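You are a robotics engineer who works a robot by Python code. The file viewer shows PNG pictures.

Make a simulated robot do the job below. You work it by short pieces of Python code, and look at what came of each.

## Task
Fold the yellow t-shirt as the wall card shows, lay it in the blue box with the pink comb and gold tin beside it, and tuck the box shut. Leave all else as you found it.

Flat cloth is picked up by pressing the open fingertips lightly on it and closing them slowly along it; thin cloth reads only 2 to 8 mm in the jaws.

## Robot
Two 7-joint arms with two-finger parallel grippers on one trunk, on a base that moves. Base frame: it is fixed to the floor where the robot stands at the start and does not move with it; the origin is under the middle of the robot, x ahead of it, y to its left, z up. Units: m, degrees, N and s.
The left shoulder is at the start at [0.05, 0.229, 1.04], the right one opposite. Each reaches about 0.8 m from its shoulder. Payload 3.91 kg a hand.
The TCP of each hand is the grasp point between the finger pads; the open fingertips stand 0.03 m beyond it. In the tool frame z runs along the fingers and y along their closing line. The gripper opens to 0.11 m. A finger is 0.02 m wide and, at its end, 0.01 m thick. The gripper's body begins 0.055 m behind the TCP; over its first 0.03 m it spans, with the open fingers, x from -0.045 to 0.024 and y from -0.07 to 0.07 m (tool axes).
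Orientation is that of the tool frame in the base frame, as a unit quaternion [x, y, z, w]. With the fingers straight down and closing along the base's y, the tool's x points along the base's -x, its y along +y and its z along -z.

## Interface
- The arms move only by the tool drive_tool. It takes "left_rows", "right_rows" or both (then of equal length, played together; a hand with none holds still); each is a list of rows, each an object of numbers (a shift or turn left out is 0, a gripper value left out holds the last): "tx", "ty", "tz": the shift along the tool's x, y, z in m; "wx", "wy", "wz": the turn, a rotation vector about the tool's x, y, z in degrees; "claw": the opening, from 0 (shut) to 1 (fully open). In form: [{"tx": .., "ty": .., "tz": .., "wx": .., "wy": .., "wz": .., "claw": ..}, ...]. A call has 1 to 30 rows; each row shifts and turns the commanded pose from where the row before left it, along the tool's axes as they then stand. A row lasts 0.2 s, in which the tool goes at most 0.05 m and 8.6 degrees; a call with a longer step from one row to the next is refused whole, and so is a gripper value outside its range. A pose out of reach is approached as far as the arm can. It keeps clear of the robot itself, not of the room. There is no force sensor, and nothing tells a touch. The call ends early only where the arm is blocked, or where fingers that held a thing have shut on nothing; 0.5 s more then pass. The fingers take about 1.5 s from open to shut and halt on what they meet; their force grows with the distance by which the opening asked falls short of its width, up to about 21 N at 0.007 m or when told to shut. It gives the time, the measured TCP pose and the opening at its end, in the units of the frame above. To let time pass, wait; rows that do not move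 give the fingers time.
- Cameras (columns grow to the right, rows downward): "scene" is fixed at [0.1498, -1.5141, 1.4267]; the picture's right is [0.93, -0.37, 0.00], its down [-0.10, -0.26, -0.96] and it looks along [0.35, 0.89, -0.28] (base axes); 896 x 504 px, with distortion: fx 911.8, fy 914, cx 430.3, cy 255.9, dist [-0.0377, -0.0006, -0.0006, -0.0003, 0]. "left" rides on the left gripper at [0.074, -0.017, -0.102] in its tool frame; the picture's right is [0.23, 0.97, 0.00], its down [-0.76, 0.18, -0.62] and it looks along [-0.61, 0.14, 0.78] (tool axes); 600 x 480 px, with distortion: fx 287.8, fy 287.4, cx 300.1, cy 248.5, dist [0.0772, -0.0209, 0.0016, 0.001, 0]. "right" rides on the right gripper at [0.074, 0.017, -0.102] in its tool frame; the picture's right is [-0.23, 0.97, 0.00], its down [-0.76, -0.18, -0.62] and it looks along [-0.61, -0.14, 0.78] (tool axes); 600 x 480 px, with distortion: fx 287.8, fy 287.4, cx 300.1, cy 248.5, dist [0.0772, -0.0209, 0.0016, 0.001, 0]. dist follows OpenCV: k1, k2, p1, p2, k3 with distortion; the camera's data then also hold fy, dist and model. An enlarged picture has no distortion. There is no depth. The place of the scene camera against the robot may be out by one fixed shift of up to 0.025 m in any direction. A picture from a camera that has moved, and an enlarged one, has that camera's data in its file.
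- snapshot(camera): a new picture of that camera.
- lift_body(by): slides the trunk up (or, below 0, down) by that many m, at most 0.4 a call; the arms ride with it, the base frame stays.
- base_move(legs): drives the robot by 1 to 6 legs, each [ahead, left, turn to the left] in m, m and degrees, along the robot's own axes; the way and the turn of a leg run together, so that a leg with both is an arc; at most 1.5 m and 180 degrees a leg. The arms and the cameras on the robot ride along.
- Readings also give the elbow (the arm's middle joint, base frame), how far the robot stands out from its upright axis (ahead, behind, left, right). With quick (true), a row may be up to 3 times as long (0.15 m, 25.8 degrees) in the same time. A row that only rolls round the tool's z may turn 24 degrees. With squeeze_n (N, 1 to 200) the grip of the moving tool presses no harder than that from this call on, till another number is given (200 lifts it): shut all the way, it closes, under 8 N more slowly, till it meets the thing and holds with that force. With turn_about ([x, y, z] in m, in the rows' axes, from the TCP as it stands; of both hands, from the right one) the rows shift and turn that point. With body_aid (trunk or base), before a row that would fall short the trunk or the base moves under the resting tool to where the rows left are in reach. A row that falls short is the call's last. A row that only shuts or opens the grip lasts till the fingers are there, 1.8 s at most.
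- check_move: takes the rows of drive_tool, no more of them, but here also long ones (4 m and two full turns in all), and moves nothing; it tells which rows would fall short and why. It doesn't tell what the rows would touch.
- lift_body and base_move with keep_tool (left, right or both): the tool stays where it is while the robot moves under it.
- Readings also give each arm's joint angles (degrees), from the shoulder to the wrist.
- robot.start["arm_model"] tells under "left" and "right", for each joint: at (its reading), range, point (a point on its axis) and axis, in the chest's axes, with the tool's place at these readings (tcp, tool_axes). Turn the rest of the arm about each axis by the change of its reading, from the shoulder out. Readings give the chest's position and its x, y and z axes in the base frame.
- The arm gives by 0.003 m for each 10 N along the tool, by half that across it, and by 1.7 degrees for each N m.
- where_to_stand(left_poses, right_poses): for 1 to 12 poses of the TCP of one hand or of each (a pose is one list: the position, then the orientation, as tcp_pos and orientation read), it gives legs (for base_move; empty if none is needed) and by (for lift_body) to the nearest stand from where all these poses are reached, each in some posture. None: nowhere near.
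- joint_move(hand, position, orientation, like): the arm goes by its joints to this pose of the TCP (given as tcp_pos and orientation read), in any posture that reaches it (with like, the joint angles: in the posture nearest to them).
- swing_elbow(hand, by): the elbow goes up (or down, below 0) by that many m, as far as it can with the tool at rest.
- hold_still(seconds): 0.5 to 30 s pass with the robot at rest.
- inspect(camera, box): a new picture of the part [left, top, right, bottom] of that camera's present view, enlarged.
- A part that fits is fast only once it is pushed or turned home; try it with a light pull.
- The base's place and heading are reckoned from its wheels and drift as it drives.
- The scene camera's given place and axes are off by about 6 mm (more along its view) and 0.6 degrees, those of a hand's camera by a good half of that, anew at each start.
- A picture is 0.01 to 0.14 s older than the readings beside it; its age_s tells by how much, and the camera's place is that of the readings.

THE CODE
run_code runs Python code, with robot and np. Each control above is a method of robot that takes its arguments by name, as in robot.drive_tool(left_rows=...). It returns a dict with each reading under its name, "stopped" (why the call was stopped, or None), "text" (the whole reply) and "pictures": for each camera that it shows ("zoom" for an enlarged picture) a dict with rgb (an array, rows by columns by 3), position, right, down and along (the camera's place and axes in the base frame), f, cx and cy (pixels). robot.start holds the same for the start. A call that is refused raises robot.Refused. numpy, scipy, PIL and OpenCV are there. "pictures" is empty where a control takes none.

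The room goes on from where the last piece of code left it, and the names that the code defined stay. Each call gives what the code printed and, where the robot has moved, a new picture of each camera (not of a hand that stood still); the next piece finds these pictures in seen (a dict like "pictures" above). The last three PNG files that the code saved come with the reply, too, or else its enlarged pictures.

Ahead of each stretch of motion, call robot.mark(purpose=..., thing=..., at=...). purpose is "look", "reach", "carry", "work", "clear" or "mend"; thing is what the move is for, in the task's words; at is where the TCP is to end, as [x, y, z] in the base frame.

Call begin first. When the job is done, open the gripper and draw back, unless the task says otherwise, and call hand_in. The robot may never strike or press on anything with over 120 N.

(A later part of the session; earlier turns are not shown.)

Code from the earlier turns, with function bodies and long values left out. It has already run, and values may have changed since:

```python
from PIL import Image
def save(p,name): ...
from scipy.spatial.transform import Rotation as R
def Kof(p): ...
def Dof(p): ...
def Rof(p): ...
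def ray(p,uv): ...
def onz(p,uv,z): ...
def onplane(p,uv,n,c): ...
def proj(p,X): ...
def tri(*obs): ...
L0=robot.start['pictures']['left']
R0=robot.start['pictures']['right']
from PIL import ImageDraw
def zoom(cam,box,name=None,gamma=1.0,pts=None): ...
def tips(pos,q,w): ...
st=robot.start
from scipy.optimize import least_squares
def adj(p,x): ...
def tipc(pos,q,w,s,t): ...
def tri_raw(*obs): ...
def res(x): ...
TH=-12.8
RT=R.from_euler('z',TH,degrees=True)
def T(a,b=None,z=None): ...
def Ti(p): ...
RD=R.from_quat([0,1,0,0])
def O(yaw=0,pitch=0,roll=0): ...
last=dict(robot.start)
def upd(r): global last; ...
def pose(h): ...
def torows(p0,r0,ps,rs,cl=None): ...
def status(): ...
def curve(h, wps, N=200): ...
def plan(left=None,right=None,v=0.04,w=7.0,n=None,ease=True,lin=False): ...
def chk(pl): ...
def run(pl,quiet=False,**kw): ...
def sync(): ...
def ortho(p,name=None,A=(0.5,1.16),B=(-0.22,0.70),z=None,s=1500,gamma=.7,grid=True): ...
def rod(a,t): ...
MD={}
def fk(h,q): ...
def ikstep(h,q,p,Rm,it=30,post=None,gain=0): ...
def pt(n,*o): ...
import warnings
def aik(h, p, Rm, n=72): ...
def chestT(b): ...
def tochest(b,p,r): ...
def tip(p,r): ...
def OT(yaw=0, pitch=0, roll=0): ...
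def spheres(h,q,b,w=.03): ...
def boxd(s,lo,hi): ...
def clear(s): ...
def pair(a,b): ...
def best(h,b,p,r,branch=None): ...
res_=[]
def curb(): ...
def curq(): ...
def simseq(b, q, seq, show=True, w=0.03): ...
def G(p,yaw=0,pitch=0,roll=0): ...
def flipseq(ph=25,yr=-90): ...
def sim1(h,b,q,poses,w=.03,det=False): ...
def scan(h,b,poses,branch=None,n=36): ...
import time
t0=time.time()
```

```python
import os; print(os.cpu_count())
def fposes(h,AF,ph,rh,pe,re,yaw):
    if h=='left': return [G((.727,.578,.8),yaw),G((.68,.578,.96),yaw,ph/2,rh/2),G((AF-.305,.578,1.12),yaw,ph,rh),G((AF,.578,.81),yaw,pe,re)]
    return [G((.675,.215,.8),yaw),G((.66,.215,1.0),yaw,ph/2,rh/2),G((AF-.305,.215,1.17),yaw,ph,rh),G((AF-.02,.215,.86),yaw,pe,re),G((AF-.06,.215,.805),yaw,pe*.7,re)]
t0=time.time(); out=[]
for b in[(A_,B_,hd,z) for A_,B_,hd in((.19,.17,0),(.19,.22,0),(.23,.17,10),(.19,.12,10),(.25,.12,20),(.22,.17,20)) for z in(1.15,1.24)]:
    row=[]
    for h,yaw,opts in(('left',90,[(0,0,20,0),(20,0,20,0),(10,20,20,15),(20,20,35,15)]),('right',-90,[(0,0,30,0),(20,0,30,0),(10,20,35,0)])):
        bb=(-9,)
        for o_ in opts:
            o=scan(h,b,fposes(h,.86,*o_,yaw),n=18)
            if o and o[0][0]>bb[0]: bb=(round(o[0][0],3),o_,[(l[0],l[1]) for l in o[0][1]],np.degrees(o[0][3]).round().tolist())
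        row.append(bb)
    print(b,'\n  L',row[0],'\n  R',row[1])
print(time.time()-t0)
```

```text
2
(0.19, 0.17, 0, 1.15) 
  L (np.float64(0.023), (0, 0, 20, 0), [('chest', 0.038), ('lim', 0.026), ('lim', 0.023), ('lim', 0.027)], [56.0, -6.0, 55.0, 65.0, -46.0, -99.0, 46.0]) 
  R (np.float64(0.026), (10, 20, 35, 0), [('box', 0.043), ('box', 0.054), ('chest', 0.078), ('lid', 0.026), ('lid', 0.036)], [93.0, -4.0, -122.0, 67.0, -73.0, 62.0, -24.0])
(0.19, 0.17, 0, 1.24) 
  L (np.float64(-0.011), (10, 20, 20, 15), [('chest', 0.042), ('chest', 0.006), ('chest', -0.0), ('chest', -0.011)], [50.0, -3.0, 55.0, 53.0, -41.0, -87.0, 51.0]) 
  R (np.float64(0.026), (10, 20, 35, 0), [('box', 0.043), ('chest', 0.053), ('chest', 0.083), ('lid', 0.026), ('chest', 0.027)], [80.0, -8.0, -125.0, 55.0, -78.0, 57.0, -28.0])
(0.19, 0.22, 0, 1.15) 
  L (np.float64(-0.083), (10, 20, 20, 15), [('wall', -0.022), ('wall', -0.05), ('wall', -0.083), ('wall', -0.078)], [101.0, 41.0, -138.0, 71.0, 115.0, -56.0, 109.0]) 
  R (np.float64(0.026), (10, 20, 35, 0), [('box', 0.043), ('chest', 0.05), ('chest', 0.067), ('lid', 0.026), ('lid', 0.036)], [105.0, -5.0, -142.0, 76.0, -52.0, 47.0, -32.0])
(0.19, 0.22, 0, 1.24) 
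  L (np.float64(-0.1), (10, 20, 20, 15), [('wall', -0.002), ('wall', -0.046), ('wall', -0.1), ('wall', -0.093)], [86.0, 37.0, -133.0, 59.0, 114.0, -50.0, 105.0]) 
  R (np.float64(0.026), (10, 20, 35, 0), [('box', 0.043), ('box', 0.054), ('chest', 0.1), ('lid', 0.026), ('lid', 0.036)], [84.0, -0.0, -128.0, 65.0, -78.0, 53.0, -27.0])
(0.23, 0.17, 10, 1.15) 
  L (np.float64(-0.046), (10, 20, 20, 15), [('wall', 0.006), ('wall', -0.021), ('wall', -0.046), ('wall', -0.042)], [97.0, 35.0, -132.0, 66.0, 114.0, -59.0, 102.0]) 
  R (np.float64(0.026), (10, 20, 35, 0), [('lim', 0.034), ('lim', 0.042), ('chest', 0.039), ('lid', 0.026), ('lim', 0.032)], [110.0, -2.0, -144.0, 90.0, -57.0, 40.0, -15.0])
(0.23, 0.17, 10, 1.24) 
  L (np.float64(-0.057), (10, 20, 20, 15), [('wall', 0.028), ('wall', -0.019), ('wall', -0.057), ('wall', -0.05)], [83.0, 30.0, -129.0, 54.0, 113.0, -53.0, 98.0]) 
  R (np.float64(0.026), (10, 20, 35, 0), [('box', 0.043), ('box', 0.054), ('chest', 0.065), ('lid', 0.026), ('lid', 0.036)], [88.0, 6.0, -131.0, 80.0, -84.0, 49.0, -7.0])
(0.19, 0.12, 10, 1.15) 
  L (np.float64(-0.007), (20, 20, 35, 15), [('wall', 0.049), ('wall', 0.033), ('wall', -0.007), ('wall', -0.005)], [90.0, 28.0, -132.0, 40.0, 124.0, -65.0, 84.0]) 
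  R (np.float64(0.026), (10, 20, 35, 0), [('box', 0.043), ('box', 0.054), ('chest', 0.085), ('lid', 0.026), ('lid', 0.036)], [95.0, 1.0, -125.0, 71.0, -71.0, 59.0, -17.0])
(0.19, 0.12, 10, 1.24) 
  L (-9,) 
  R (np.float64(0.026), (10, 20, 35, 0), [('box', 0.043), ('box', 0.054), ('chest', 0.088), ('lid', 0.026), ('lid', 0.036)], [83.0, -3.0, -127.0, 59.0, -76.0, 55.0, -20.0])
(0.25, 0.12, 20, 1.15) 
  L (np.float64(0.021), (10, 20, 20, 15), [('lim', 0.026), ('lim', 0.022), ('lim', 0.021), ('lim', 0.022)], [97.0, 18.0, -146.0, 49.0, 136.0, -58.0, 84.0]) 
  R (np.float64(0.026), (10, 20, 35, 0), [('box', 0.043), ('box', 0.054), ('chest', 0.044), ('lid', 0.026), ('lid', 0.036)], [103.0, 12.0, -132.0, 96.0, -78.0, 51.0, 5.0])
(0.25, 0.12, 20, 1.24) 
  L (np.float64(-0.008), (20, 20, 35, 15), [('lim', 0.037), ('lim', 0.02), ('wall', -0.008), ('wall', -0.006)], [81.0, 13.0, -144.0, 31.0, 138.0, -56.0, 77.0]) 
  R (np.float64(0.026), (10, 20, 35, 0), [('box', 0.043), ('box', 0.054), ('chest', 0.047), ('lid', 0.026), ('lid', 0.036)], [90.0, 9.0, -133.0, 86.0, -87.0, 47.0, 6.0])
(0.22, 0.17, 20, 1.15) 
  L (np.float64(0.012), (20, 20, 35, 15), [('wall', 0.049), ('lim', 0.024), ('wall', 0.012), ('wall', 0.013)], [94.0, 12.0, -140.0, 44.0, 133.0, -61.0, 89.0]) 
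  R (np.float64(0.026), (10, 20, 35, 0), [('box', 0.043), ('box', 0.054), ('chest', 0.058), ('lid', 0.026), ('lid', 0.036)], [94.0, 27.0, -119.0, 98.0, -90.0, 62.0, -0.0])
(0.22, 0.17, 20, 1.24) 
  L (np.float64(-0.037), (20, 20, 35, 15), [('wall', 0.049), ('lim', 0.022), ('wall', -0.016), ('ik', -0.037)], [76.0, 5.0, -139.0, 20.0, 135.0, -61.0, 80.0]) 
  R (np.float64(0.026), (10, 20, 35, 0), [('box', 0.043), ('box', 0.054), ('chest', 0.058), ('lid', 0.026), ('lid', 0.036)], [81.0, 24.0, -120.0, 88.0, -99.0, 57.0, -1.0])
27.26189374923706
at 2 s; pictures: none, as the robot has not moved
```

```python
def fposes(h,AF,r0,ph,rh,pe,re,yaw):
    if h=='left': return [G((.727,.578,.8),yaw,0,r0),G((.68,.578,.96),yaw,ph/2,(rh+r0)/2),G((AF-.305,.578,1.12),yaw,ph,rh),G((AF,.578,.81),yaw,pe,re)]
    return [G((.675,.215,.8),yaw,0,r0),G((.66,.215,1.0),yaw,ph/2,(rh+r0)/2),G((AF-.305,.215,1.17),yaw,ph,rh),G((AF-.02,.215,.86),yaw,pe,re),G((AF-.06,.215,.805),yaw,pe*.7,re)]
t0=time.time()
for b in[(A_,B_,hd,z) for A_,B_,hd in((.21,.08,0),(.21,.13,0),(.25,.10,12),(.21,.14,12),(.27,.12,24)) for z in(1.12,1.2)]:
    row=[]
    for h,yaw,opts in(('left',90,[(20,0,25,20,20),(20,20,25,20,20),(20,10,45,15,30),(30,10,45,25,35),(20,30,35,30,30)]),('right',-90,[(0,10,20,35,0),(0,20,0,30,0)])):
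        bb=(-9,)
        for o_ in opts:
            o=scan(h,b,fposes(h,.86,*o_,yaw),n=24)
            if o and o[0][0]>bb[0]: bb=(round(float(o[0][0]),3),o_,[(l[0],l[1]) for l in o[0][1]],np.degrees(o[0][3]).round().tolist())
        row.append(bb)
    print(b,'\n  L',row[0],'\n  R',row[1])
print(time.time()-t0)
```

```text
(0.21, 0.08, 0, 1.12) 
  L (0.024, (20, 10, 45, 15, 30), [('chest', 0.045), ('chest', 0.037), ('lim', 0.024), ('chest', 0.027)], [49.0, -1.0, 42.0, 72.0, -47.0, -95.0, 45.0]) 
  R (0.022, (0, 10, 20, 35, 0), [('chest', 0.031), ('chest', 0.038), ('chest', 0.049), ('chest', 0.025), ('chest', 0.022)], [81.0, -14.0, -98.0, 54.0, -93.0, 80.0, -21.0])
(0.21, 0.08, 0, 1.2) 
  L (0.026, (20, 0, 25, 20, 20), [('chest', 0.059), ('lim', 0.041), ('lim', 0.027), ('chest', 0.026)], [39.0, 7.0, 30.0, 63.0, -31.0, -90.0, 58.0]) 
  R (-0.03, (0, 10, 20, 35, 0), [('chest', 0.02), ('chest', 0.027), ('chest', 0.041), ('chest', 0.01), ('ik', -0.03)], [82.0, -22.0, -125.0, 44.0, -70.0, 63.0, -27.0])
(0.21, 0.13, 0, 1.12) 
  L (0.023, (20, 0, 25, 20, 20), [('chest', 0.036), ('chest', 0.03), ('lim', 0.023), ('chest', 0.023)], [42.0, -1.0, 29.0, 77.0, -39.0, -103.0, 53.0]) 
  R (0.026, (0, 10, 20, 35, 0), [('chest', 0.039), ('chest', 0.042), ('chest', 0.05), ('lid', 0.026), ('chest', 0.03)], [100.0, -11.0, -126.0, 67.0, -64.0, 61.0, -22.0])
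(0.21, 0.13, 0, 1.2) 
  L (0.007, (20, 0, 25, 20, 20), [('chest', 0.034), ('chest', 0.024), ('chest', 0.015), ('chest', 0.007)], [37.0, -0.0, 29.0, 69.0, -35.0, -92.0, 60.0]) 
  R (0.026, (0, 10, 20, 35, 0), [('chest', 0.04), ('chest', 0.048), ('chest', 0.074), ('lid', 0.026), ('chest', 0.029)], [82.0, -9.0, -117.0, 59.0, -83.0, 64.0, -21.0])
(0.25, 0.1, 12, 1.12) 
  L (0.023, (20, 10, 45, 15, 30), [('wall', 0.066), ('wall', 0.045), ('wall', 0.023), ('wall', 0.026)], [100.0, 36.0, -132.0, 72.0, 90.0, -67.0, 115.0]) 
  R (0.026, (0, 10, 20, 35, 0), [('box', 0.043), ('box', 0.054), ('chest', 0.039), ('lid', 0.026), ('lid', 0.036)], [106.0, -2.0, -130.0, 85.0, -65.0, 53.0, -5.0])
(0.25, 0.1, 12, 1.2) 
  L (0.021, (20, 10, 45, 15, 30), [('lim', 0.03), ('lim', 0.022), ('lim', 0.021), ('lim', 0.024)], [94.0, 27.0, -145.0, 63.0, 100.0, -53.0, 115.0]) 
  R (0.026, (0, 10, 20, 35, 0), [('box', 0.043), ('box', 0.054), ('chest', 0.052), ('lid', 0.026), ('lid', 0.036)], [95.0, -4.0, -133.0, 78.0, -73.0, 49.0, -4.0])
(0.21, 0.14, 12, 1.12) 
  L (0.036, (30, 10, 45, 25, 35), [('table', 0.053), ('lim', 0.054), ('wall', 0.036), ('table', 0.038)], [99.0, 20.0, -138.0, 63.0, 91.0, -69.0, 122.0]) 
  R (0.026, (0, 10, 20, 35, 0), [('box', 0.043), ('box', 0.054), ('chest', 0.077), ('lid', 0.026), ('lid', 0.036)], [100.0, 9.0, -123.0, 84.0, -75.0, 60.0, -10.0])
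(0.21, 0.14, 12, 1.2) 
  L (-0.021, (20, 30, 35, 30, 30), [('lim', 0.058), ('lim', 0.023), ('wall', -0.021), ('wall', -0.014)], [89.0, 19.0, -139.0, 52.0, 102.0, -58.0, 112.0]) 
  R (0.026, (0, 10, 20, 35, 0), [('box', 0.043), ('box', 0.054), ('chest', 0.087), ('lid', 0.026), ('lid', 0.036)], [90.0, 7.0, -125.0, 77.0, -82.0, 56.0, -10.0])
(0.27, 0.12, 24, 1.12) 
  L (0.04, (20, 0, 25, 20, 20), [('table', 0.073), ('wall', 0.059), ('wall', 0.041), ('wall', 0.04)], [99.0, 16.0, -134.0, 64.0, 98.0, -65.0, 112.0]) 
  R (0.024, (0, 10, 20, 35, 0), [('box', 0.043), ('box', 0.054), ('chest', 0.024), ('lid', 0.026), ('lid', 0.036)], [70.0, 29.0, -85.0, 105.0, -108.0, 90.0, 9.0])
(0.27, 0.12, 24, 1.2) 
  L (0.017, (20, 30, 35, 30, 30), [('table', 0.073), ('wall', 0.046), ('wall', 0.017), ('wall', 0.02)], [88.0, 13.0, -133.0, 54.0, 94.0, -60.0, 112.0]) 
  R (0.024, (0, 10, 20, 35, 0), [('box', 0.043), ('box', 0.054), ('chest', 0.024), ('lid', 0.026), ('lid', 0.036)], [61.0, 28.0, -87.0, 98.0, -117.0, 83.0, 6.0])
31.857616186141968
at 2 s; pictures: none, as the robot has not moved
```

```python
def flipseq(AF=.87,r0=25,rh=35,ph=10,pe=20,re=30):
  return [('pre',dict(left=G((.727,.575,.88),-90,0,r0),right=G((.675,.215,.90),-90))),
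     ('pinch',dict(left=G((.727,.578,.8),-90,0,r0),right=G((.675,.215,.8),-90))),
     ('up1',dict(left=G((.68,.578,1.04),-90,ph/2,rh),right=G((.68,.215,1.09),-90,5,15))),
     ('hang',dict(left=G((AF-.305,.578,1.125),-90,ph,rh),right=G((AF-.305,.215,1.175),-90,10,20))),
     ('lay',dict(left=G((AF,.578,.81),-90,pe,re),right=G((AF-.02,.215,.86),-90,35,0))),
     ('back',dict(right=G((AF-.06,.215,.805),-90,20,0)))]
for b in((.24,.13,18,1.12),(.25,.11,22,1.12),(.25,.11,22,1.17),(.27,.12,24,1.12)):
    print(b); simseq(b,curq(),flipseq())
```

```text
(0.24, 0.13, 18, 1.12)
pre {} {}
     left [ 100   26 -116   69   83  -83  -65] elb [0.45 0.57 1.16]
     right [ 111   20 -116   99  -72   70   -1] elb [ 0.65 -0.07  1.22]
pinch {'rbox': 0.043} {}
     left [  91   24 -118   64   79  -76  -63] elb [0.46 0.56 1.12]
     right [ 101   16 -123   96  -81   60    2] elb [ 0.66 -0.05  1.17]
up1 {'lwall': 0.034} {}
     left [ 119   33 -115   88   82  -98  -59] elb [0.4  0.59 1.24]
     right [ 127   31 -103  100  -61   76   -6] elb [ 0.61 -0.14  1.28]
hang {'lwall': -0.007} {}
     left [ 136   51 -110  112   87 -109  -55] elb [0.29 0.63 1.27]
     right [141  31 -93 112 -53  77   9] elb [ 0.57 -0.16  1.33]
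lay {'lwall': -0.005, 'ltable': 0.04, 'rlid': 0.016, 'rbox': 0.047} {}
     left [  79   -4 -112    8   76  -58  -77] elb [0.52 0.42 1.05]
     right [ 107   13 -131   87 -109   57   13] elb [ 0.66 -0.03  1.2 ]
back {'ltable': 0.04, 'rlid': 0.02, 'rbox': 0.041} {}
     right [ 101   13 -128   82  -96   56    1] elb [ 0.66 -0.03  1.17]
(0.25, 0.11, 22, 1.12)
pre {} {}
     left [  99   22 -115   65   83  -82  -69] elb [0.44 0.54 1.16]
     right [ 112   21 -117  101  -72   69    4] elb [ 0.68 -0.07  1.22]
pinch {'rbox': 0.043} {}
     left [  90   20 -117   59   80  -75  -67] elb [0.45 0.54 1.11]
     right [ 102   18 -123   98  -82   59    7] elb [ 0.69 -0.05  1.17]
up1 {} {}
     left [ 118   30 -114   85   82  -95  -63] elb [0.39 0.56 1.24]
     right [ 128   32 -104  103  -62   76   -1] elb [ 0.64 -0.14  1.29]
hang {'lwall': 0.015} {}
     left [ 135   49 -111  109   86 -105  -59] elb [0.28 0.61 1.27]
     right [143  31 -93 113 -54  78  14] elb [ 0.59 -0.15  1.34]
lay {'lwall': 0.016, 'ltable': 0.044, 'rlid': 0.016, 'rbox': 0.047} {'left': 0.092}
     left [  80   -3 -112   13   74  -57  -75] elb [0.5  0.42 1.06]
     right [ 109   14 -132   90 -109   58   17] elb [ 0.68 -0.03  1.21]
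back {'ltable': 0.044, 'rlid': 0.02, 'rbox': 0.041} {}
     right [ 102   15 -129   86  -97   56    6] elb [ 0.68 -0.03  1.17]
(0.25, 0.11, 22, 1.17)
pre {} {}
     left [  94   21 -117   62   81  -78  -67] elb [0.45 0.54 1.18]
     right [ 106   20 -118  100  -79   66    6] elb [ 0.68 -0.06  1.24]
pinch {'rbox': 0.043} {}
     left [  85   17 -119   54   79  -70  -67] elb [0.46 0.52 1.13]
     right [  95   16 -124   94  -87   57    8] elb [ 0.69 -0.04  1.18]
up1 {} {}
     left [ 114   31 -117   87   79  -91  -58] elb [0.39 0.57 1.28]
     right [ 123   34 -105  108  -68   71    2] elb [ 0.65 -0.14  1.31]
hang {'lwall': 0.008} {}
     left [ 131   50 -115  114   83 -101  -54] elb [0.28 0.61 1.3 ]
     right [138  32 -95 120 -60  73  19] elb [ 0.61 -0.15  1.37]
lay {'lwall': 0.01, 'rlid': 0.016, 'rbox': 0.047} {'left': 0.095}
     left [  77    0 -116   13   72  -52  -68] elb [0.5  0.44 1.09]
     right [ 102   13 -133   86 -115   57   21] elb [ 0.68 -0.02  1.22]
back {'lwall': 0.036, 'rlid': 0.02, 'rbox': 0.041} {}
     right [  96   14 -130   81 -101   53    8] elb [ 0.69 -0.02  1.19]
(0.27, 0.12, 24, 1.12)
pre {} {}
     left [ 100   22 -115   70   83  -83  -66] elb [0.45 0.56 1.16]
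     right [ 114   25 -118  108  -74   68    9] elb [ 0.7  -0.06  1.23]
pinch {'rbox': 0.043} {}
     left [  91   20 -118   65   79  -76  -64] elb [0.46 0.55 1.12]
     right [ 103   21 -125  105  -85   58   13] elb [ 0.71 -0.04  1.18]
up1 {'lwall': 0.043} {}
     left [ 119   30 -114   89   82  -96  -60] elb [0.39 0.58 1.25]
     right [ 131   37 -104  109  -62   76    3] elb [ 0.66 -0.14  1.29]
hang {'lwall': 0.007} {}
     left [ 135   48 -109  112   88 -106  -57] elb [0.28 0.61 1.27]
     right [146  33 -93 117 -52  78  18] elb [ 0.61 -0.15  1.34]
lay {'lwall': 0.008, 'ltable': 0.04, 'rlid': 0.016, 'rbox': 0.047} {}
     left [  81   -4 -113   19   74  -58  -72] elb [0.52 0.44 1.06]
     right [ 111   18 -133   98 -112   60   23] elb [ 0.7  -0.03  1.21]
back {'ltable': 0.04, 'rlid': 0.02, 'rbox': 0.041} {}
     right [ 105   19 -131   94 -100   56   13] elb [ 0.71 -0.03  1.18]
at 2 s; pictures: none, as the robot has not moved
```

```python
out=[]
for b in[(A_,B_,hd,z) for A_,B_,hd in((.25,.07,14),(.25,.09,14),(.24,.10,12),(.27,.08,20),(.27,.10,20),(.23,.09,8)) for z in(1.08,1.14)]:
    for rh,ph in((35,0),(48,0),(48,12)):
        q,w=simseq(b,curq(),flipseq(rh=rh,ph=ph,pe=22,re=28),show=False); out.append((round(float(w),3),b,rh,ph))
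out.sort(reverse=True); print(out[:12])
simseq((.25,.09,14,1.14),curq(),flipseq(rh=48,ph=0,pe=22,re=28));
```

```text
[(0.016, (0.27, 0.1, 20, 1.14), 48, 12), (0.016, (0.27, 0.1, 20, 1.14), 48, 0), (0.016, (0.27, 0.1, 20, 1.14), 35, 0), (0.016, (0.27, 0.1, 20, 1.08), 48, 12), (0.016, (0.27, 0.1, 20, 1.08), 48, 0), (0.016, (0.27, 0.1, 20, 1.08), 35, 0), (0.016, (0.27, 0.08, 20, 1.14), 48, 12), (0.016, (0.27, 0.08, 20, 1.14), 48, 0), (0.016, (0.27, 0.08, 20, 1.14), 35, 0), (0.016, (0.27, 0.08, 20, 1.08), 48, 12), (0.016, (0.27, 0.08, 20, 1.08), 48, 0), (0.016, (0.27, 0.08, 20, 1.08), 35, 0)]
pre {} {}
     left [  99   37 -117   74   80  -81  -66] elb [0.45 0.55 1.17]
     right [ 107    7 -115   89  -71   69   -2] elb [ 0.65 -0.07  1.22]
pinch {'rbox': 0.043} {}
     left [  90   34 -119   68   77  -73  -64] elb [0.46 0.54 1.13]
     right [  97    3 -122   84  -79   60    0] elb [ 0.65 -0.05  1.17]
up1 {} {}
     left [ 119   38 -123   93   72 -103  -58] elb [0.42 0.55 1.25]
     right [ 123   19 -101   94  -63   73   -5] elb [ 0.62 -0.14  1.3 ]
hang {'lwall': 0.033} {}
     left [ 140   53 -125  116   79 -114  -59] elb [0.32 0.59 1.29]
     right [137  20 -92 107 -57  73  11] elb [ 0.57 -0.16  1.36]
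lay {'lwall': 0.035, 'ltable': 0.04, 'rlid': 0.016, 'rbox': 0.047} {}
     left [  83   17 -118   35   74  -53  -64] elb [0.52 0.47 1.1 ]
     right [ 104   -1 -132   75 -104   55   11] elb [ 0.64 -0.03  1.2 ]
back {'ltable': 0.04, 'rlid': 0.02, 'rbox': 0.041} {}
     right [  97    0 -128   70  -92   55   -2] elb [ 0.65 -0.03  1.16]
at 2 s; pictures: none, as the robot has not moved
```

```python
def leg(A_,B_,hd):
    b=last['robot x, y, heading']; d=T(A_,B_,0)[:2]-np.array(b[:2]); th=np.radians(hd+TH-b[2]); a=-np.radians(b[2])-th/2
    v=np.array([[np.cos(a),-np.sin(a)],[np.sin(a),np.cos(a)]])@d*(1 if abs(th)<1e-6 else (th/2)/np.sin(th/2))
    return [float(v[0]),float(v[1]),float(np.degrees(th))]
robot.mark(purpose='reach',thing='yellow t-shirt',at=T(.675,.215,.83).tolist())
upd(robot.lift_body(by=0.08)); lg=leg(.26,.09,17); print(lg)
r=upd(robot.base_move(legs=[lg])); sync(); status()
```

```text
[0.2770673440679826, 0.02022844167336699, 4.199999999999999]
left tcp [0.7978 0.351  1.2202] z [ 0.4   0.03 -0.92] y [-0.08  1.   -0.  ] w 0.11 elb [0.463 0.454 1.286] q [123.4, 14.6, -96.8, 55.8, 104.3, -88.8, 29.4]
right tcp [ 0.7494 -0.1949  1.2497] z [ 0.42 -0.2  -0.88] y [ 0.43  0.9  -0.  ] w 0.11 elb [ 0.522 -0.356  1.248] q [153.3, 65.4, -110.0, 100.0, -86.8, 115.1, -112.2]
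t 6.2 base [0.2584 0.088 ] 4.5 chest z 1.1202 out [0.63, 0.3, 0.35, 0.57] stopped None
at 6 s; pictures: scene, right, left
```

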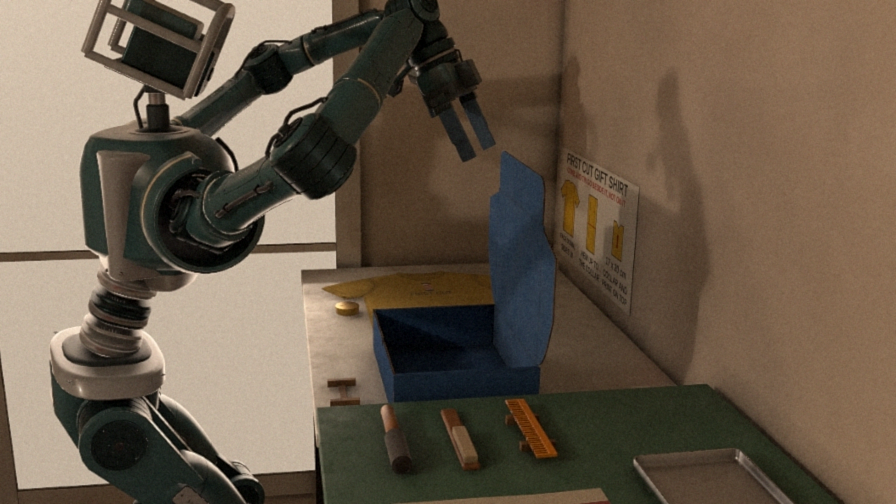

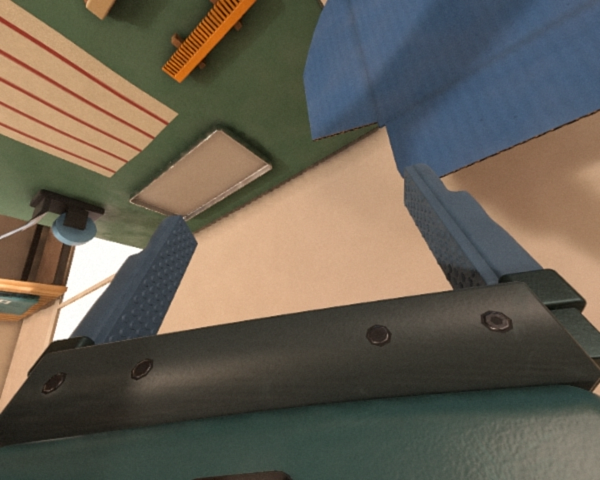

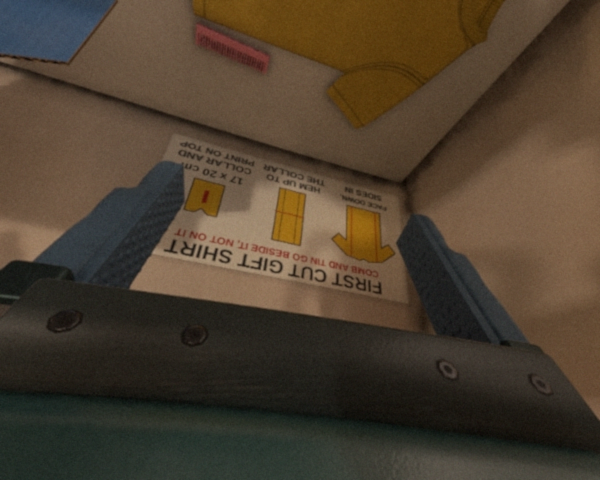

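```python
L2=seen['left'];R2=seen['right'];S2=seen['scene']
def simplan(pl,w=.05):
    b=curb(); q=curq(); mn={}; n=len(next(iter(pl.values()))[0])
    for i in range(n):
        for h in pl:
            q[h],e=ikstep(h,q[h],*tochest(b,Ti(pl[h][1][i]),pl[h][2][i]),it=15)
            if e>.002: mn['IK'+h[0]]=min(mn.get('IK'+h[0],0),-e)
        sp={h:spheres(h,q[h],b,w) for h in q}
        for h in q:
            for k,v in clear(sp[h]).items(): mn[h[0]+k]=min(mn.get(h[0]+k,9),v)
        mn['arms']=min(mn.get('arms',9),pair(sp['left'],sp['right']))
    print('sim',{k:round(float(v),3) for k,v in mn.items() if v<.05},{h:(np.degrees(q[h]).round().astype(int).tolist(),sp[h][6,:3].round(2).tolist()) for h in pl})
    return mn
def go(pl,purpose=None,thing=None,minc=-9,quiet=False,h=None,w=.05,**kw):
    mn=simplan(pl,w)
    if min(mn.values())<minc: print('NOT RUN: too tight'); return None
    n=len(next(iter(pl.values()))[0])
    c=chk(pl)
    if 'every row' not in c['text']: print('NOT RUN'); return None
    if purpose: robot.mark(purpose=purpose,thing=thing,at=pl[h or list(pl)[0]][1][-1].tolist())
    return run(pl,quiet=quiet,**kw)
pl=plan(left=[G((.76,.46,1.10),-45,12,10)+(.5,),G((.727,.57,.90),-90,0,25)+(.5,)],right=[G((.70,.03,1.12),-55,12,0)+(.5,),G((.675,.215,.92),-90)+(.5,)])
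go(pl,'reach','yellow t-shirt',minc=.02,w=.08)
```

```text
sim {} {'left': ([102, 33, -116, 73, 82, -84, -68], [0.44, 0.55, 1.17]), 'right': ([116, 10, -118, 93, -64, 68, -1], [0.65, -0.07, 1.25])}
17 rows: every row is in reach
left err mm [-0.1  1.4  0.3] deg 0.2
right err mm [-0.1 -0.  -0. ] deg 0.2
left tcp [0.7269 0.5587 0.9275] z [-0.    0.42 -0.91] y [1. 0. 0.] w 0.0552 elb [0.443 0.549 1.17 ] q [102.4, 33.3, -115.8, 72.5, 82.2, -84.1, -67.9]
right tcp [0.6749 0.215  0.95  ] z [ 0. -0. -1.] y [1. 0. 0.] w 0.0544 elb [ 0.653 -0.066  1.243] q [115.2, 10.0, -117.3, 93.1, -64.6, 68.2, -0.8]
t 10.1 base [0.2589 0.0882] 4.5 chest z 1.1204 out [0.64, 0.3, 0.46, 0.33] stopped None
at 10 s; pictures: scene, right, left
```

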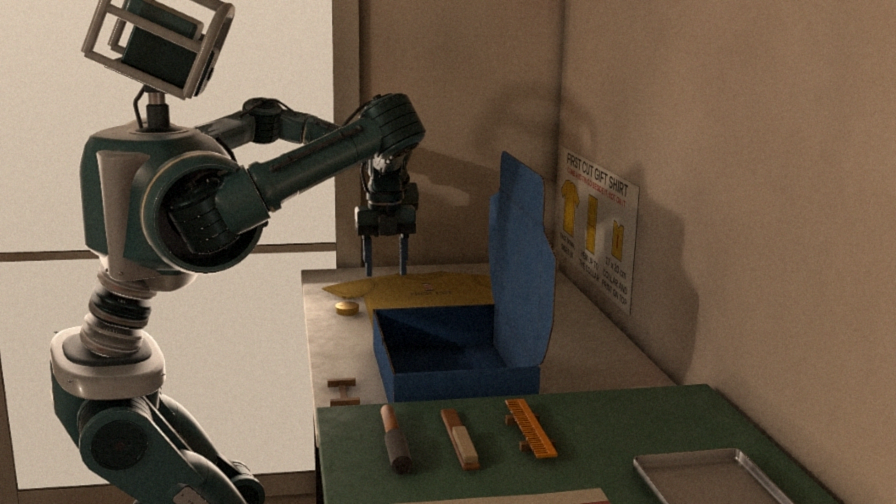

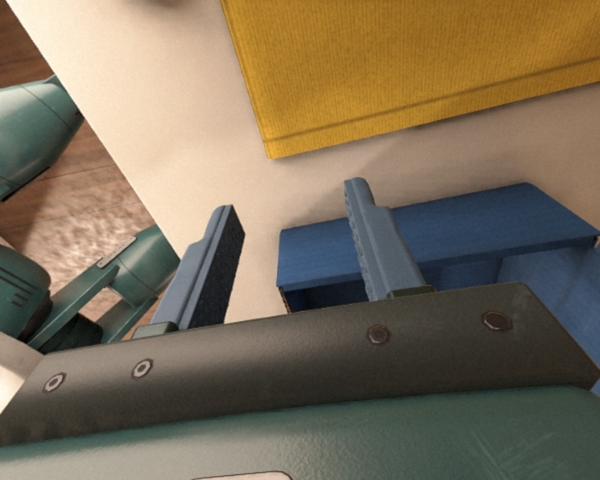

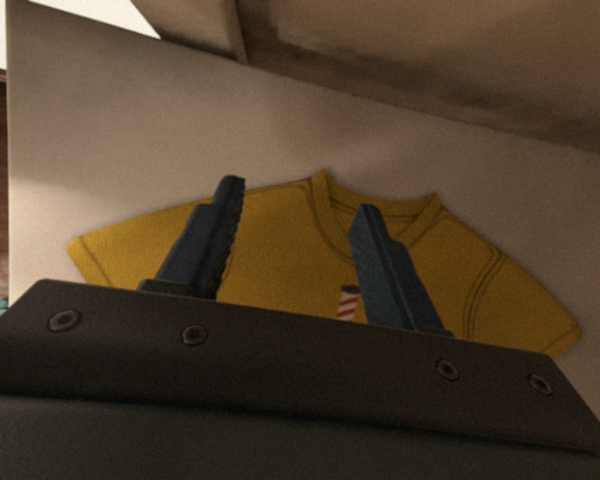

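```python
L3=seen['left'];R3=seen['right'];S3=seen['scene']
PL3=pose('left');PR3=pose('right')
zr3=zoom('right',[195,110,395,270],None); zl3=zoom('left',[195,130,395,290],None)
def show(p,name,k=2,g=.6,pts=None):
    im=Image.fromarray((255*(p['rgb']/255.)**g).astype(np.uint8)); im=im.resize((im.width*k,im.height*k),Image.BICUBIC)
    if pts is not None:
        d=ImageDraw.Draw(im)
        for u,v in (proj(p,pts)+.5)*k: d.ellipse([u-2,v-2,u+2,v+2],fill=(255,0,0))
    im.save(name)
show(zr3,'a.png',pts=tips(last['right_tcp_pos'],last['right_orientation'],.055)); show(zl3,'b.png',g=.45,pts=tips(last['left_tcp_pos'],last['left_orientation'],.055))
a=ortho(L3,A=(.52,1.1),B=(.42,.70)); b_=ortho(R3,A=(.52,1.1),B=(.05,.36)); Image.fromarray(np.hstack([a,b_])).save('c.png')
```

```text
at 10 s; pictures: a.png, b.png, c.png
```

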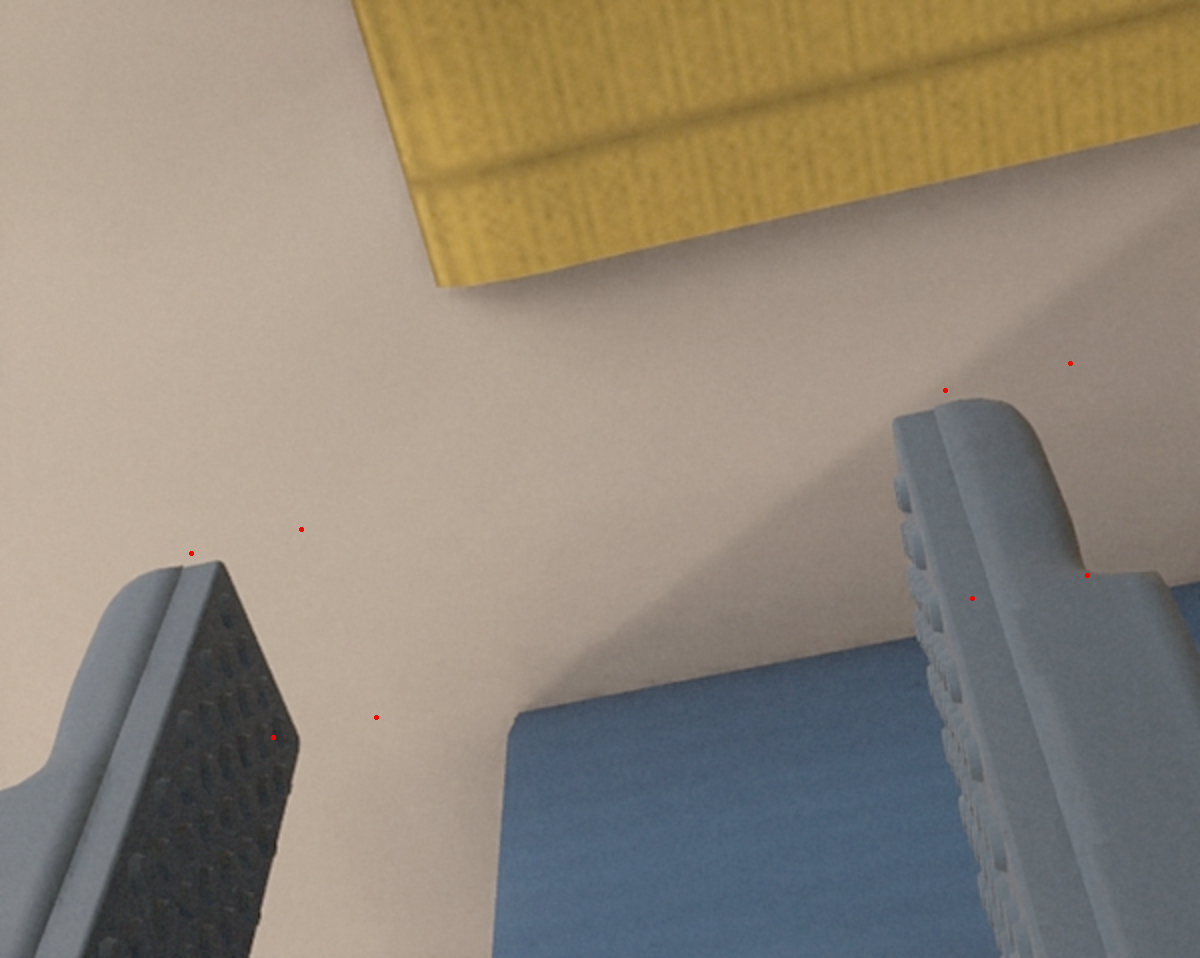

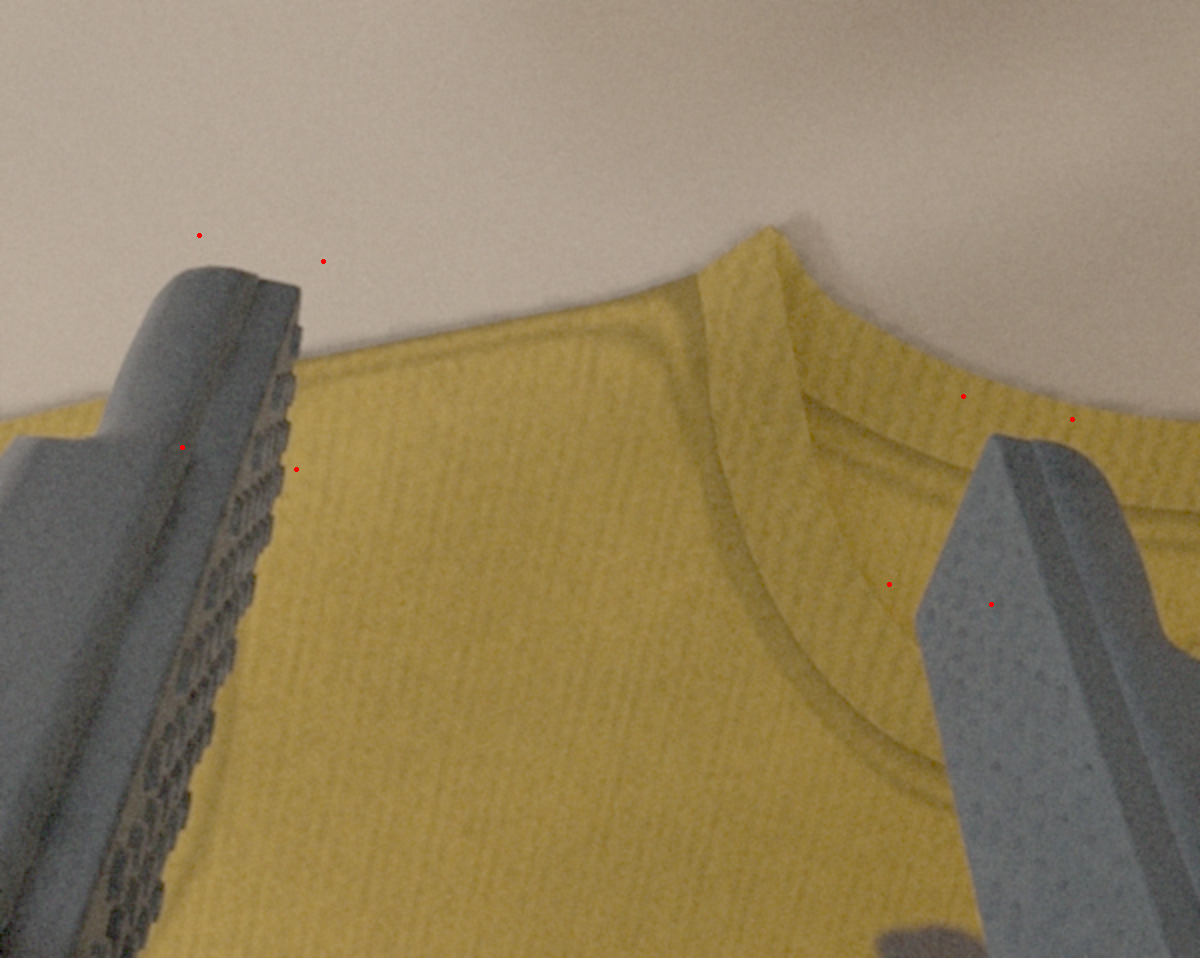

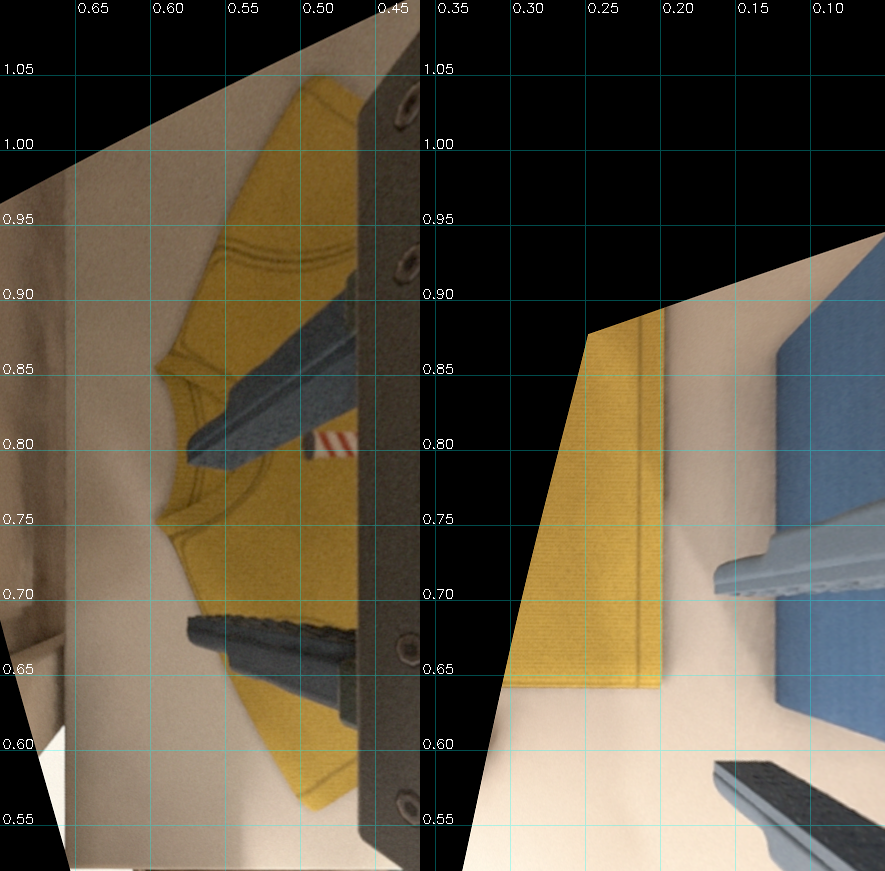

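```python
def totool(p,ps):
    q=dict(p); M=ps[1].as_matrix().T; q['position']=M@(np.array(p['position'])-ps[0]); q['right'],q['down'],q['along']=(M@Rof(p)).T; return q
P0={h:(np.array(st[h+'_tcp_pos']),R.from_quat(st[h+'_orientation'])) for h in('left','right')}
obs={'right':[(totool(R0,P0['right']),.11,[(-1,1,(453,537)),(-1,-1,(495,606)),(1,1,(1012,420))],2.5),(totool(zr3,PR3),.0548,[(-1,1,(221,561)),(-1,-1,(300,742)),(1,1,(893,418))],2)],
 'left':[(totool(L0,P0['left']),.11,[(-1,1,(458,414)),(-1,-1,(463,497)),(1,1,(1030,537)),(1,-1,(992,606))],2.5),(totool(zl3,PL3),.055,[(-1,1,(301,288)),(1,1,(993,433)),(1,-1,(914,622))],2)]}
def resh(x):
    r=[(x[12]-.0015)/.001,(x[13]-.01)/.001,(x[14]-.03)/.0015]
    for k,h in enumerate(('left','right')):
        y=x[6*k:6*k+6]; r+=list(y[:3]/.003)+list(y[3:]/np.radians(.35))
        for p,w,l,s in obs[h]:
            pa=adj(p,y)
            for sy,sx,uv in l: r+=list((proj(pa,[sx*x[13],sy*(w/2+x[12]),x[14]])[0]-((np.array(uv)+.5)/s-.5))/p['f']/.003)
    return np.array(r)
sol=least_squares(resh,np.r_[np.zeros(12),.001,.01,.03],x_scale=.001); print(sol.x[:3],np.degrees(sol.x[3:6]),sol.x[6:9],np.degrees(sol.x[9:12]),sol.x[12:]); print(sol.fun.round(1))
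XH={'left':sol.x[:6].copy(),'right':sol.x[6:12].copy()}
def hc(p,h,ps=None):
    ps=ps or pose(h); return adj(p,np.r_[ps[1].apply(XH[h][:3]),ps[1].apply(XH[h][3:])])
L3c=hc(L3,'left',PL3);R3c=hc(R3,'right',PR3);zl3c=hc(zl3,'left',PL3);zr3c=hc(zr3,'right',PR3)
print('hem corner',Ti(onz(zr3c,(219,143),.8)),'box',Ti(onz(zr3c,(258,357),.8)))
print('neck',Ti(onz(zl3c,(385,113),.8)),Ti(onz(L3c,(437,193),.8)),'shoulder',Ti(onz(zl3c,(152,178),.8)),Ti(onz(zl3c,(280,155),.8)),'sleeves',Ti(onz(L3c,(65,245),.8)),Ti(onz(L3c,(582,332),.8)))
```

```text
[-0.0008 -0.0004  0.0043] [-0.2142  0.0188 -0.4928] [-0.0006  0.0053  0.0013] [ 0.1543  0.0041 -0.0106] [0.0016 0.0093 0.0286]
[ 0.1 -0.7 -0.9 -0.3 -0.1  1.4 -0.6  0.1 -1.4  2.5 -0.7  0.7  2.1  2.   0.2  0.7  0.8 -3.1 -0.7 -2.1  0.3 -1.  -2.  -0.2  1.8  0.4  0.4  0.  -0.
 -0.4  0.8 -1.1  0.8 -1.9  0.3  0.9 -0.1  0.2 -1.3  2.6 -0.5]
hem corner [0.6464 0.1998 0.8   ] box [0.6371 0.123  0.8   ]
neck [0.7528 0.5983 0.8   ] [0.8563 0.599  0.8   ] shoulder [0.6931 0.5673 0.8   ] [0.7265 0.5809 0.8   ] sleeves [0.564  0.4946 0.8   ] [1.0498 0.4961 0.8   ]
at 10 s; pictures: none, as the robot has not moved
```

```python
def GC(c,yaw,pitch=0):
    # pose whose lowest fingertip corner (between the fingers) is at c; lean about the closing axis
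    r=O(yaw,pitch); M=(RT.inv()*r).as_matrix(); k=np.sign(-M[2,0])*min(1,abs(pitch)/8)
    return np.array(c,float)-M@np.array([k*.009,0,.03]),r
pl=plan(left=[GC((.72,.565,.82),-78,-25)+(.46,)],right=[GC((.663,.213,.82),-90)+(.42,)],v=.035)
go(pl,'reach','yellow t-shirt')
L4=hc(robot.snapshot(camera='left')['pictures']['left'],'left');R4=hc(robot.snapshot(camera='right')['pictures']['right'],'right')
zr4=hc(zoom('right',[195,110,395,270]),'right'); zl4=hc(zoom('left',[195,90,395,250]),'left'); show(zr4,'a.png');show(zl4,'b.png',g=.45)
```

```text
sim {'rbox': 0.048} {'left': ([94, 29, -117, 65, 82, -81, -57], [0.46, 0.54, 1.13]), 'right': ([106, 7, -125, 94, -73, 58, 5], [0.66, -0.04, 1.2])}
5 rows: every row is in reach
left err mm [-0.1  1.1  0.5] deg 0.2
right err mm [-0.1  0.1 -0.2] deg 0.2
left tcp [0.7209 0.5617 0.8515] z [-0.09  0.41 -0.91] y [ 0.98  0.21 -0.  ] w 0.0512 elb [0.461 0.536 1.128] q [93.6, 29.8, -117.0, 65.3, 81.8, -81.3, -57.3]
right tcp [0.6629 0.2131 0.8498] z [ 0. -0. -1.] y [ 1. -0.  0.] w 0.0464 elb [ 0.664 -0.041  1.199] q [106.9, 5.9, -125.3, 93.8, -72.6, 57.0, 4.6]
t 11.6 base [0.2589 0.0882] 4.5 chest z 1.1199 out [0.64, 0.3, 0.44, 0.31] stopped None
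at 12 s; pictures: scene, right, left, a.png, b.png
```

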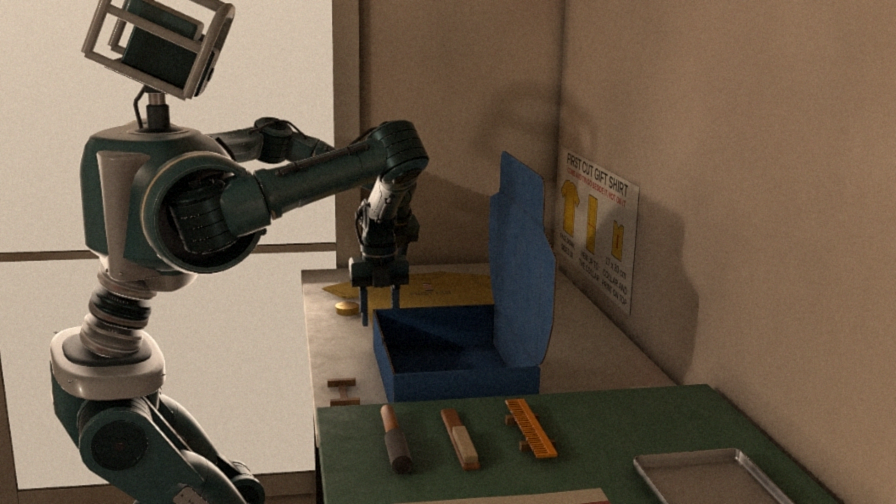

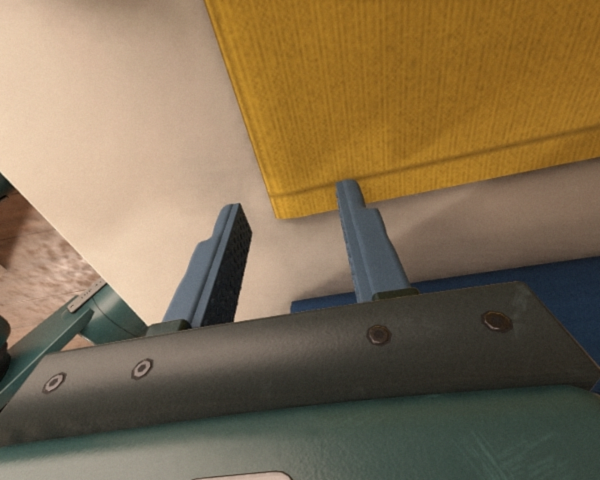

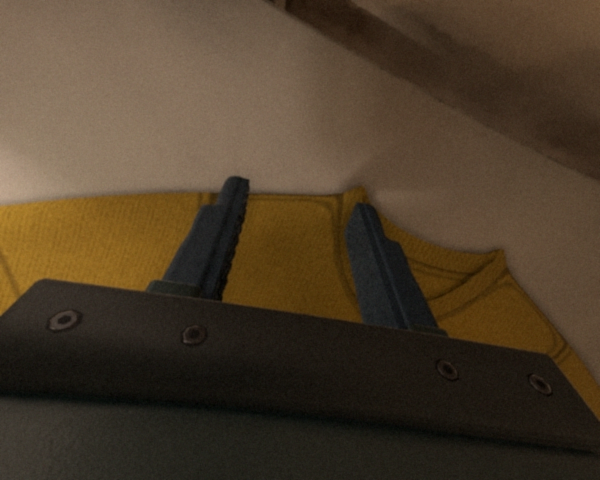

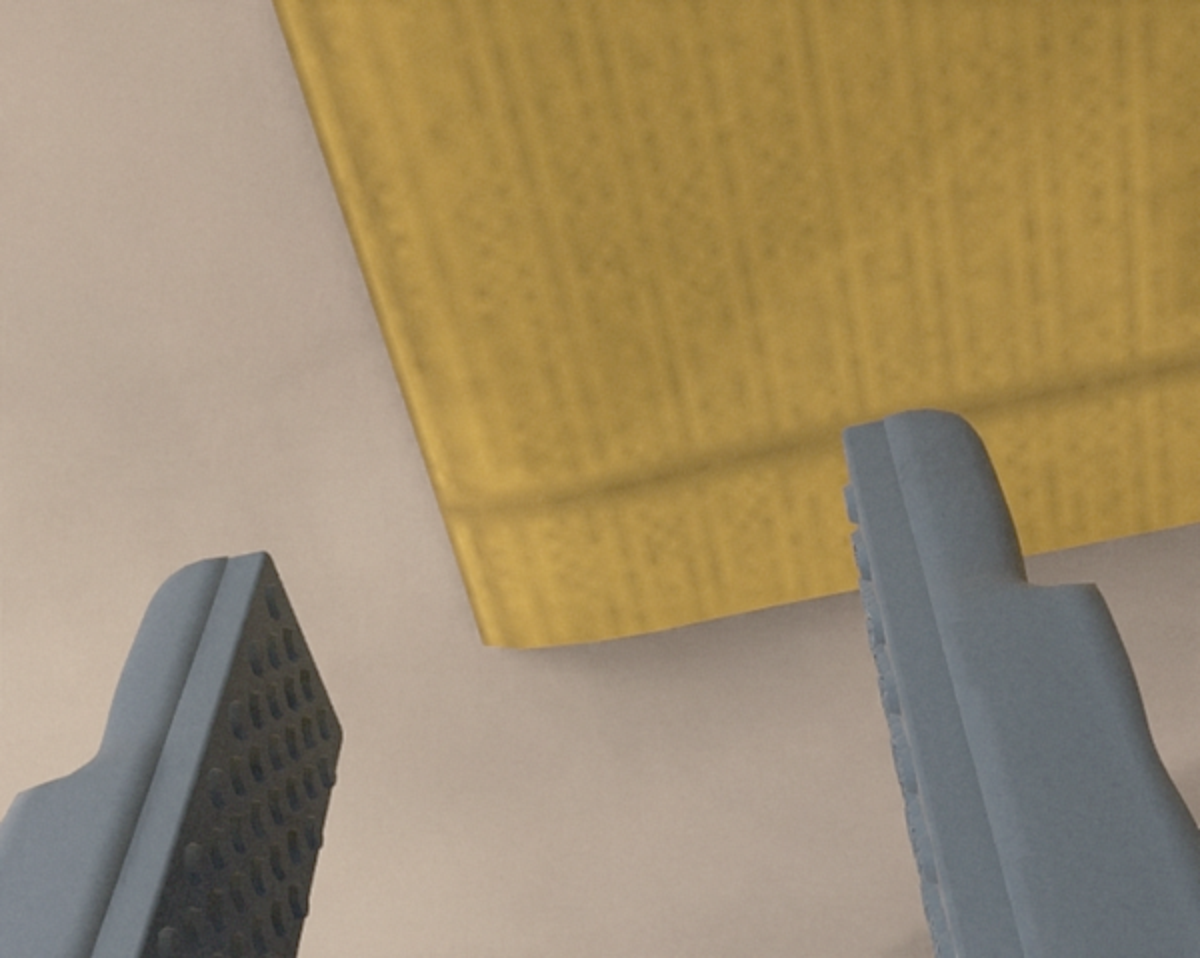

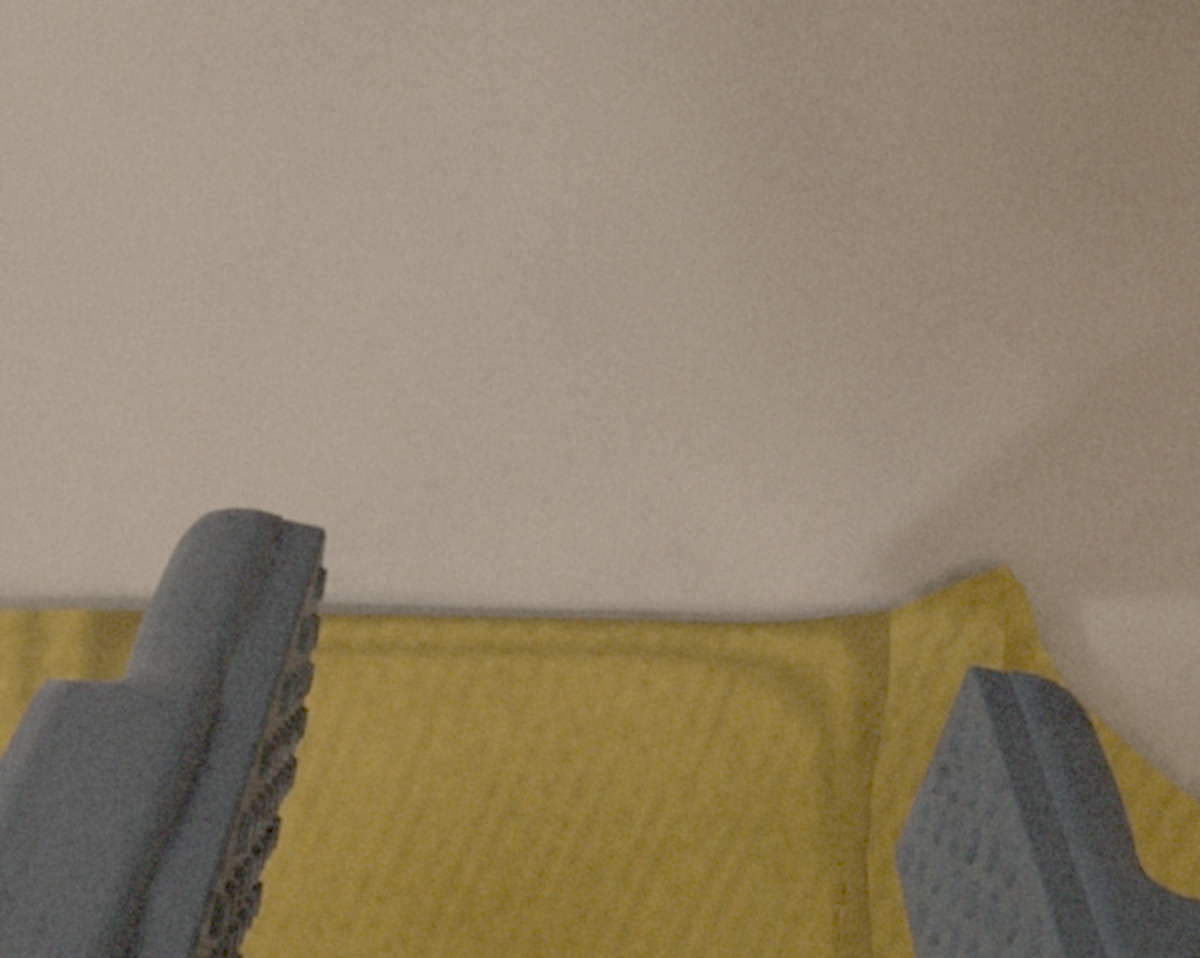

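```python
def h2(uv,k=2): return tuple((np.array(uv)+.5)/k-.5)
pt('hem corner',(zr3c,h2((438,287))),(zr4,h2((484,644))))
pt('stitch',(zr3c,h2((410,187))),(zr4,h2((447,511))))
pt('neck',(zl3c,h2((770,226))),(zl4,h2((1008,566))))
pt('neck seam',(zl3c,h2((698,274))),(zl4,h2((890,611))))
pt('neck far',(L3c,(437,193)),(L4,(502,249)))
zs=zoom('scene',[330,270,430,335],'a.png',.6)
```

```text
hem corner [0.6497 0.2039 0.8119] [0.001, 0.001]
stitch [0.6502 0.2178 0.8113] [0.0012, 0.0012]
neck [0.7538 0.5992 0.7932] [0.0005, 0.0005]
neck seam [0.7461 0.5906 0.7865] [0.0004, 0.0004]
neck far [0.8609 0.5999 0.7921] [0.0004, 0.0004]
at 12 s; pictures: a.png
```

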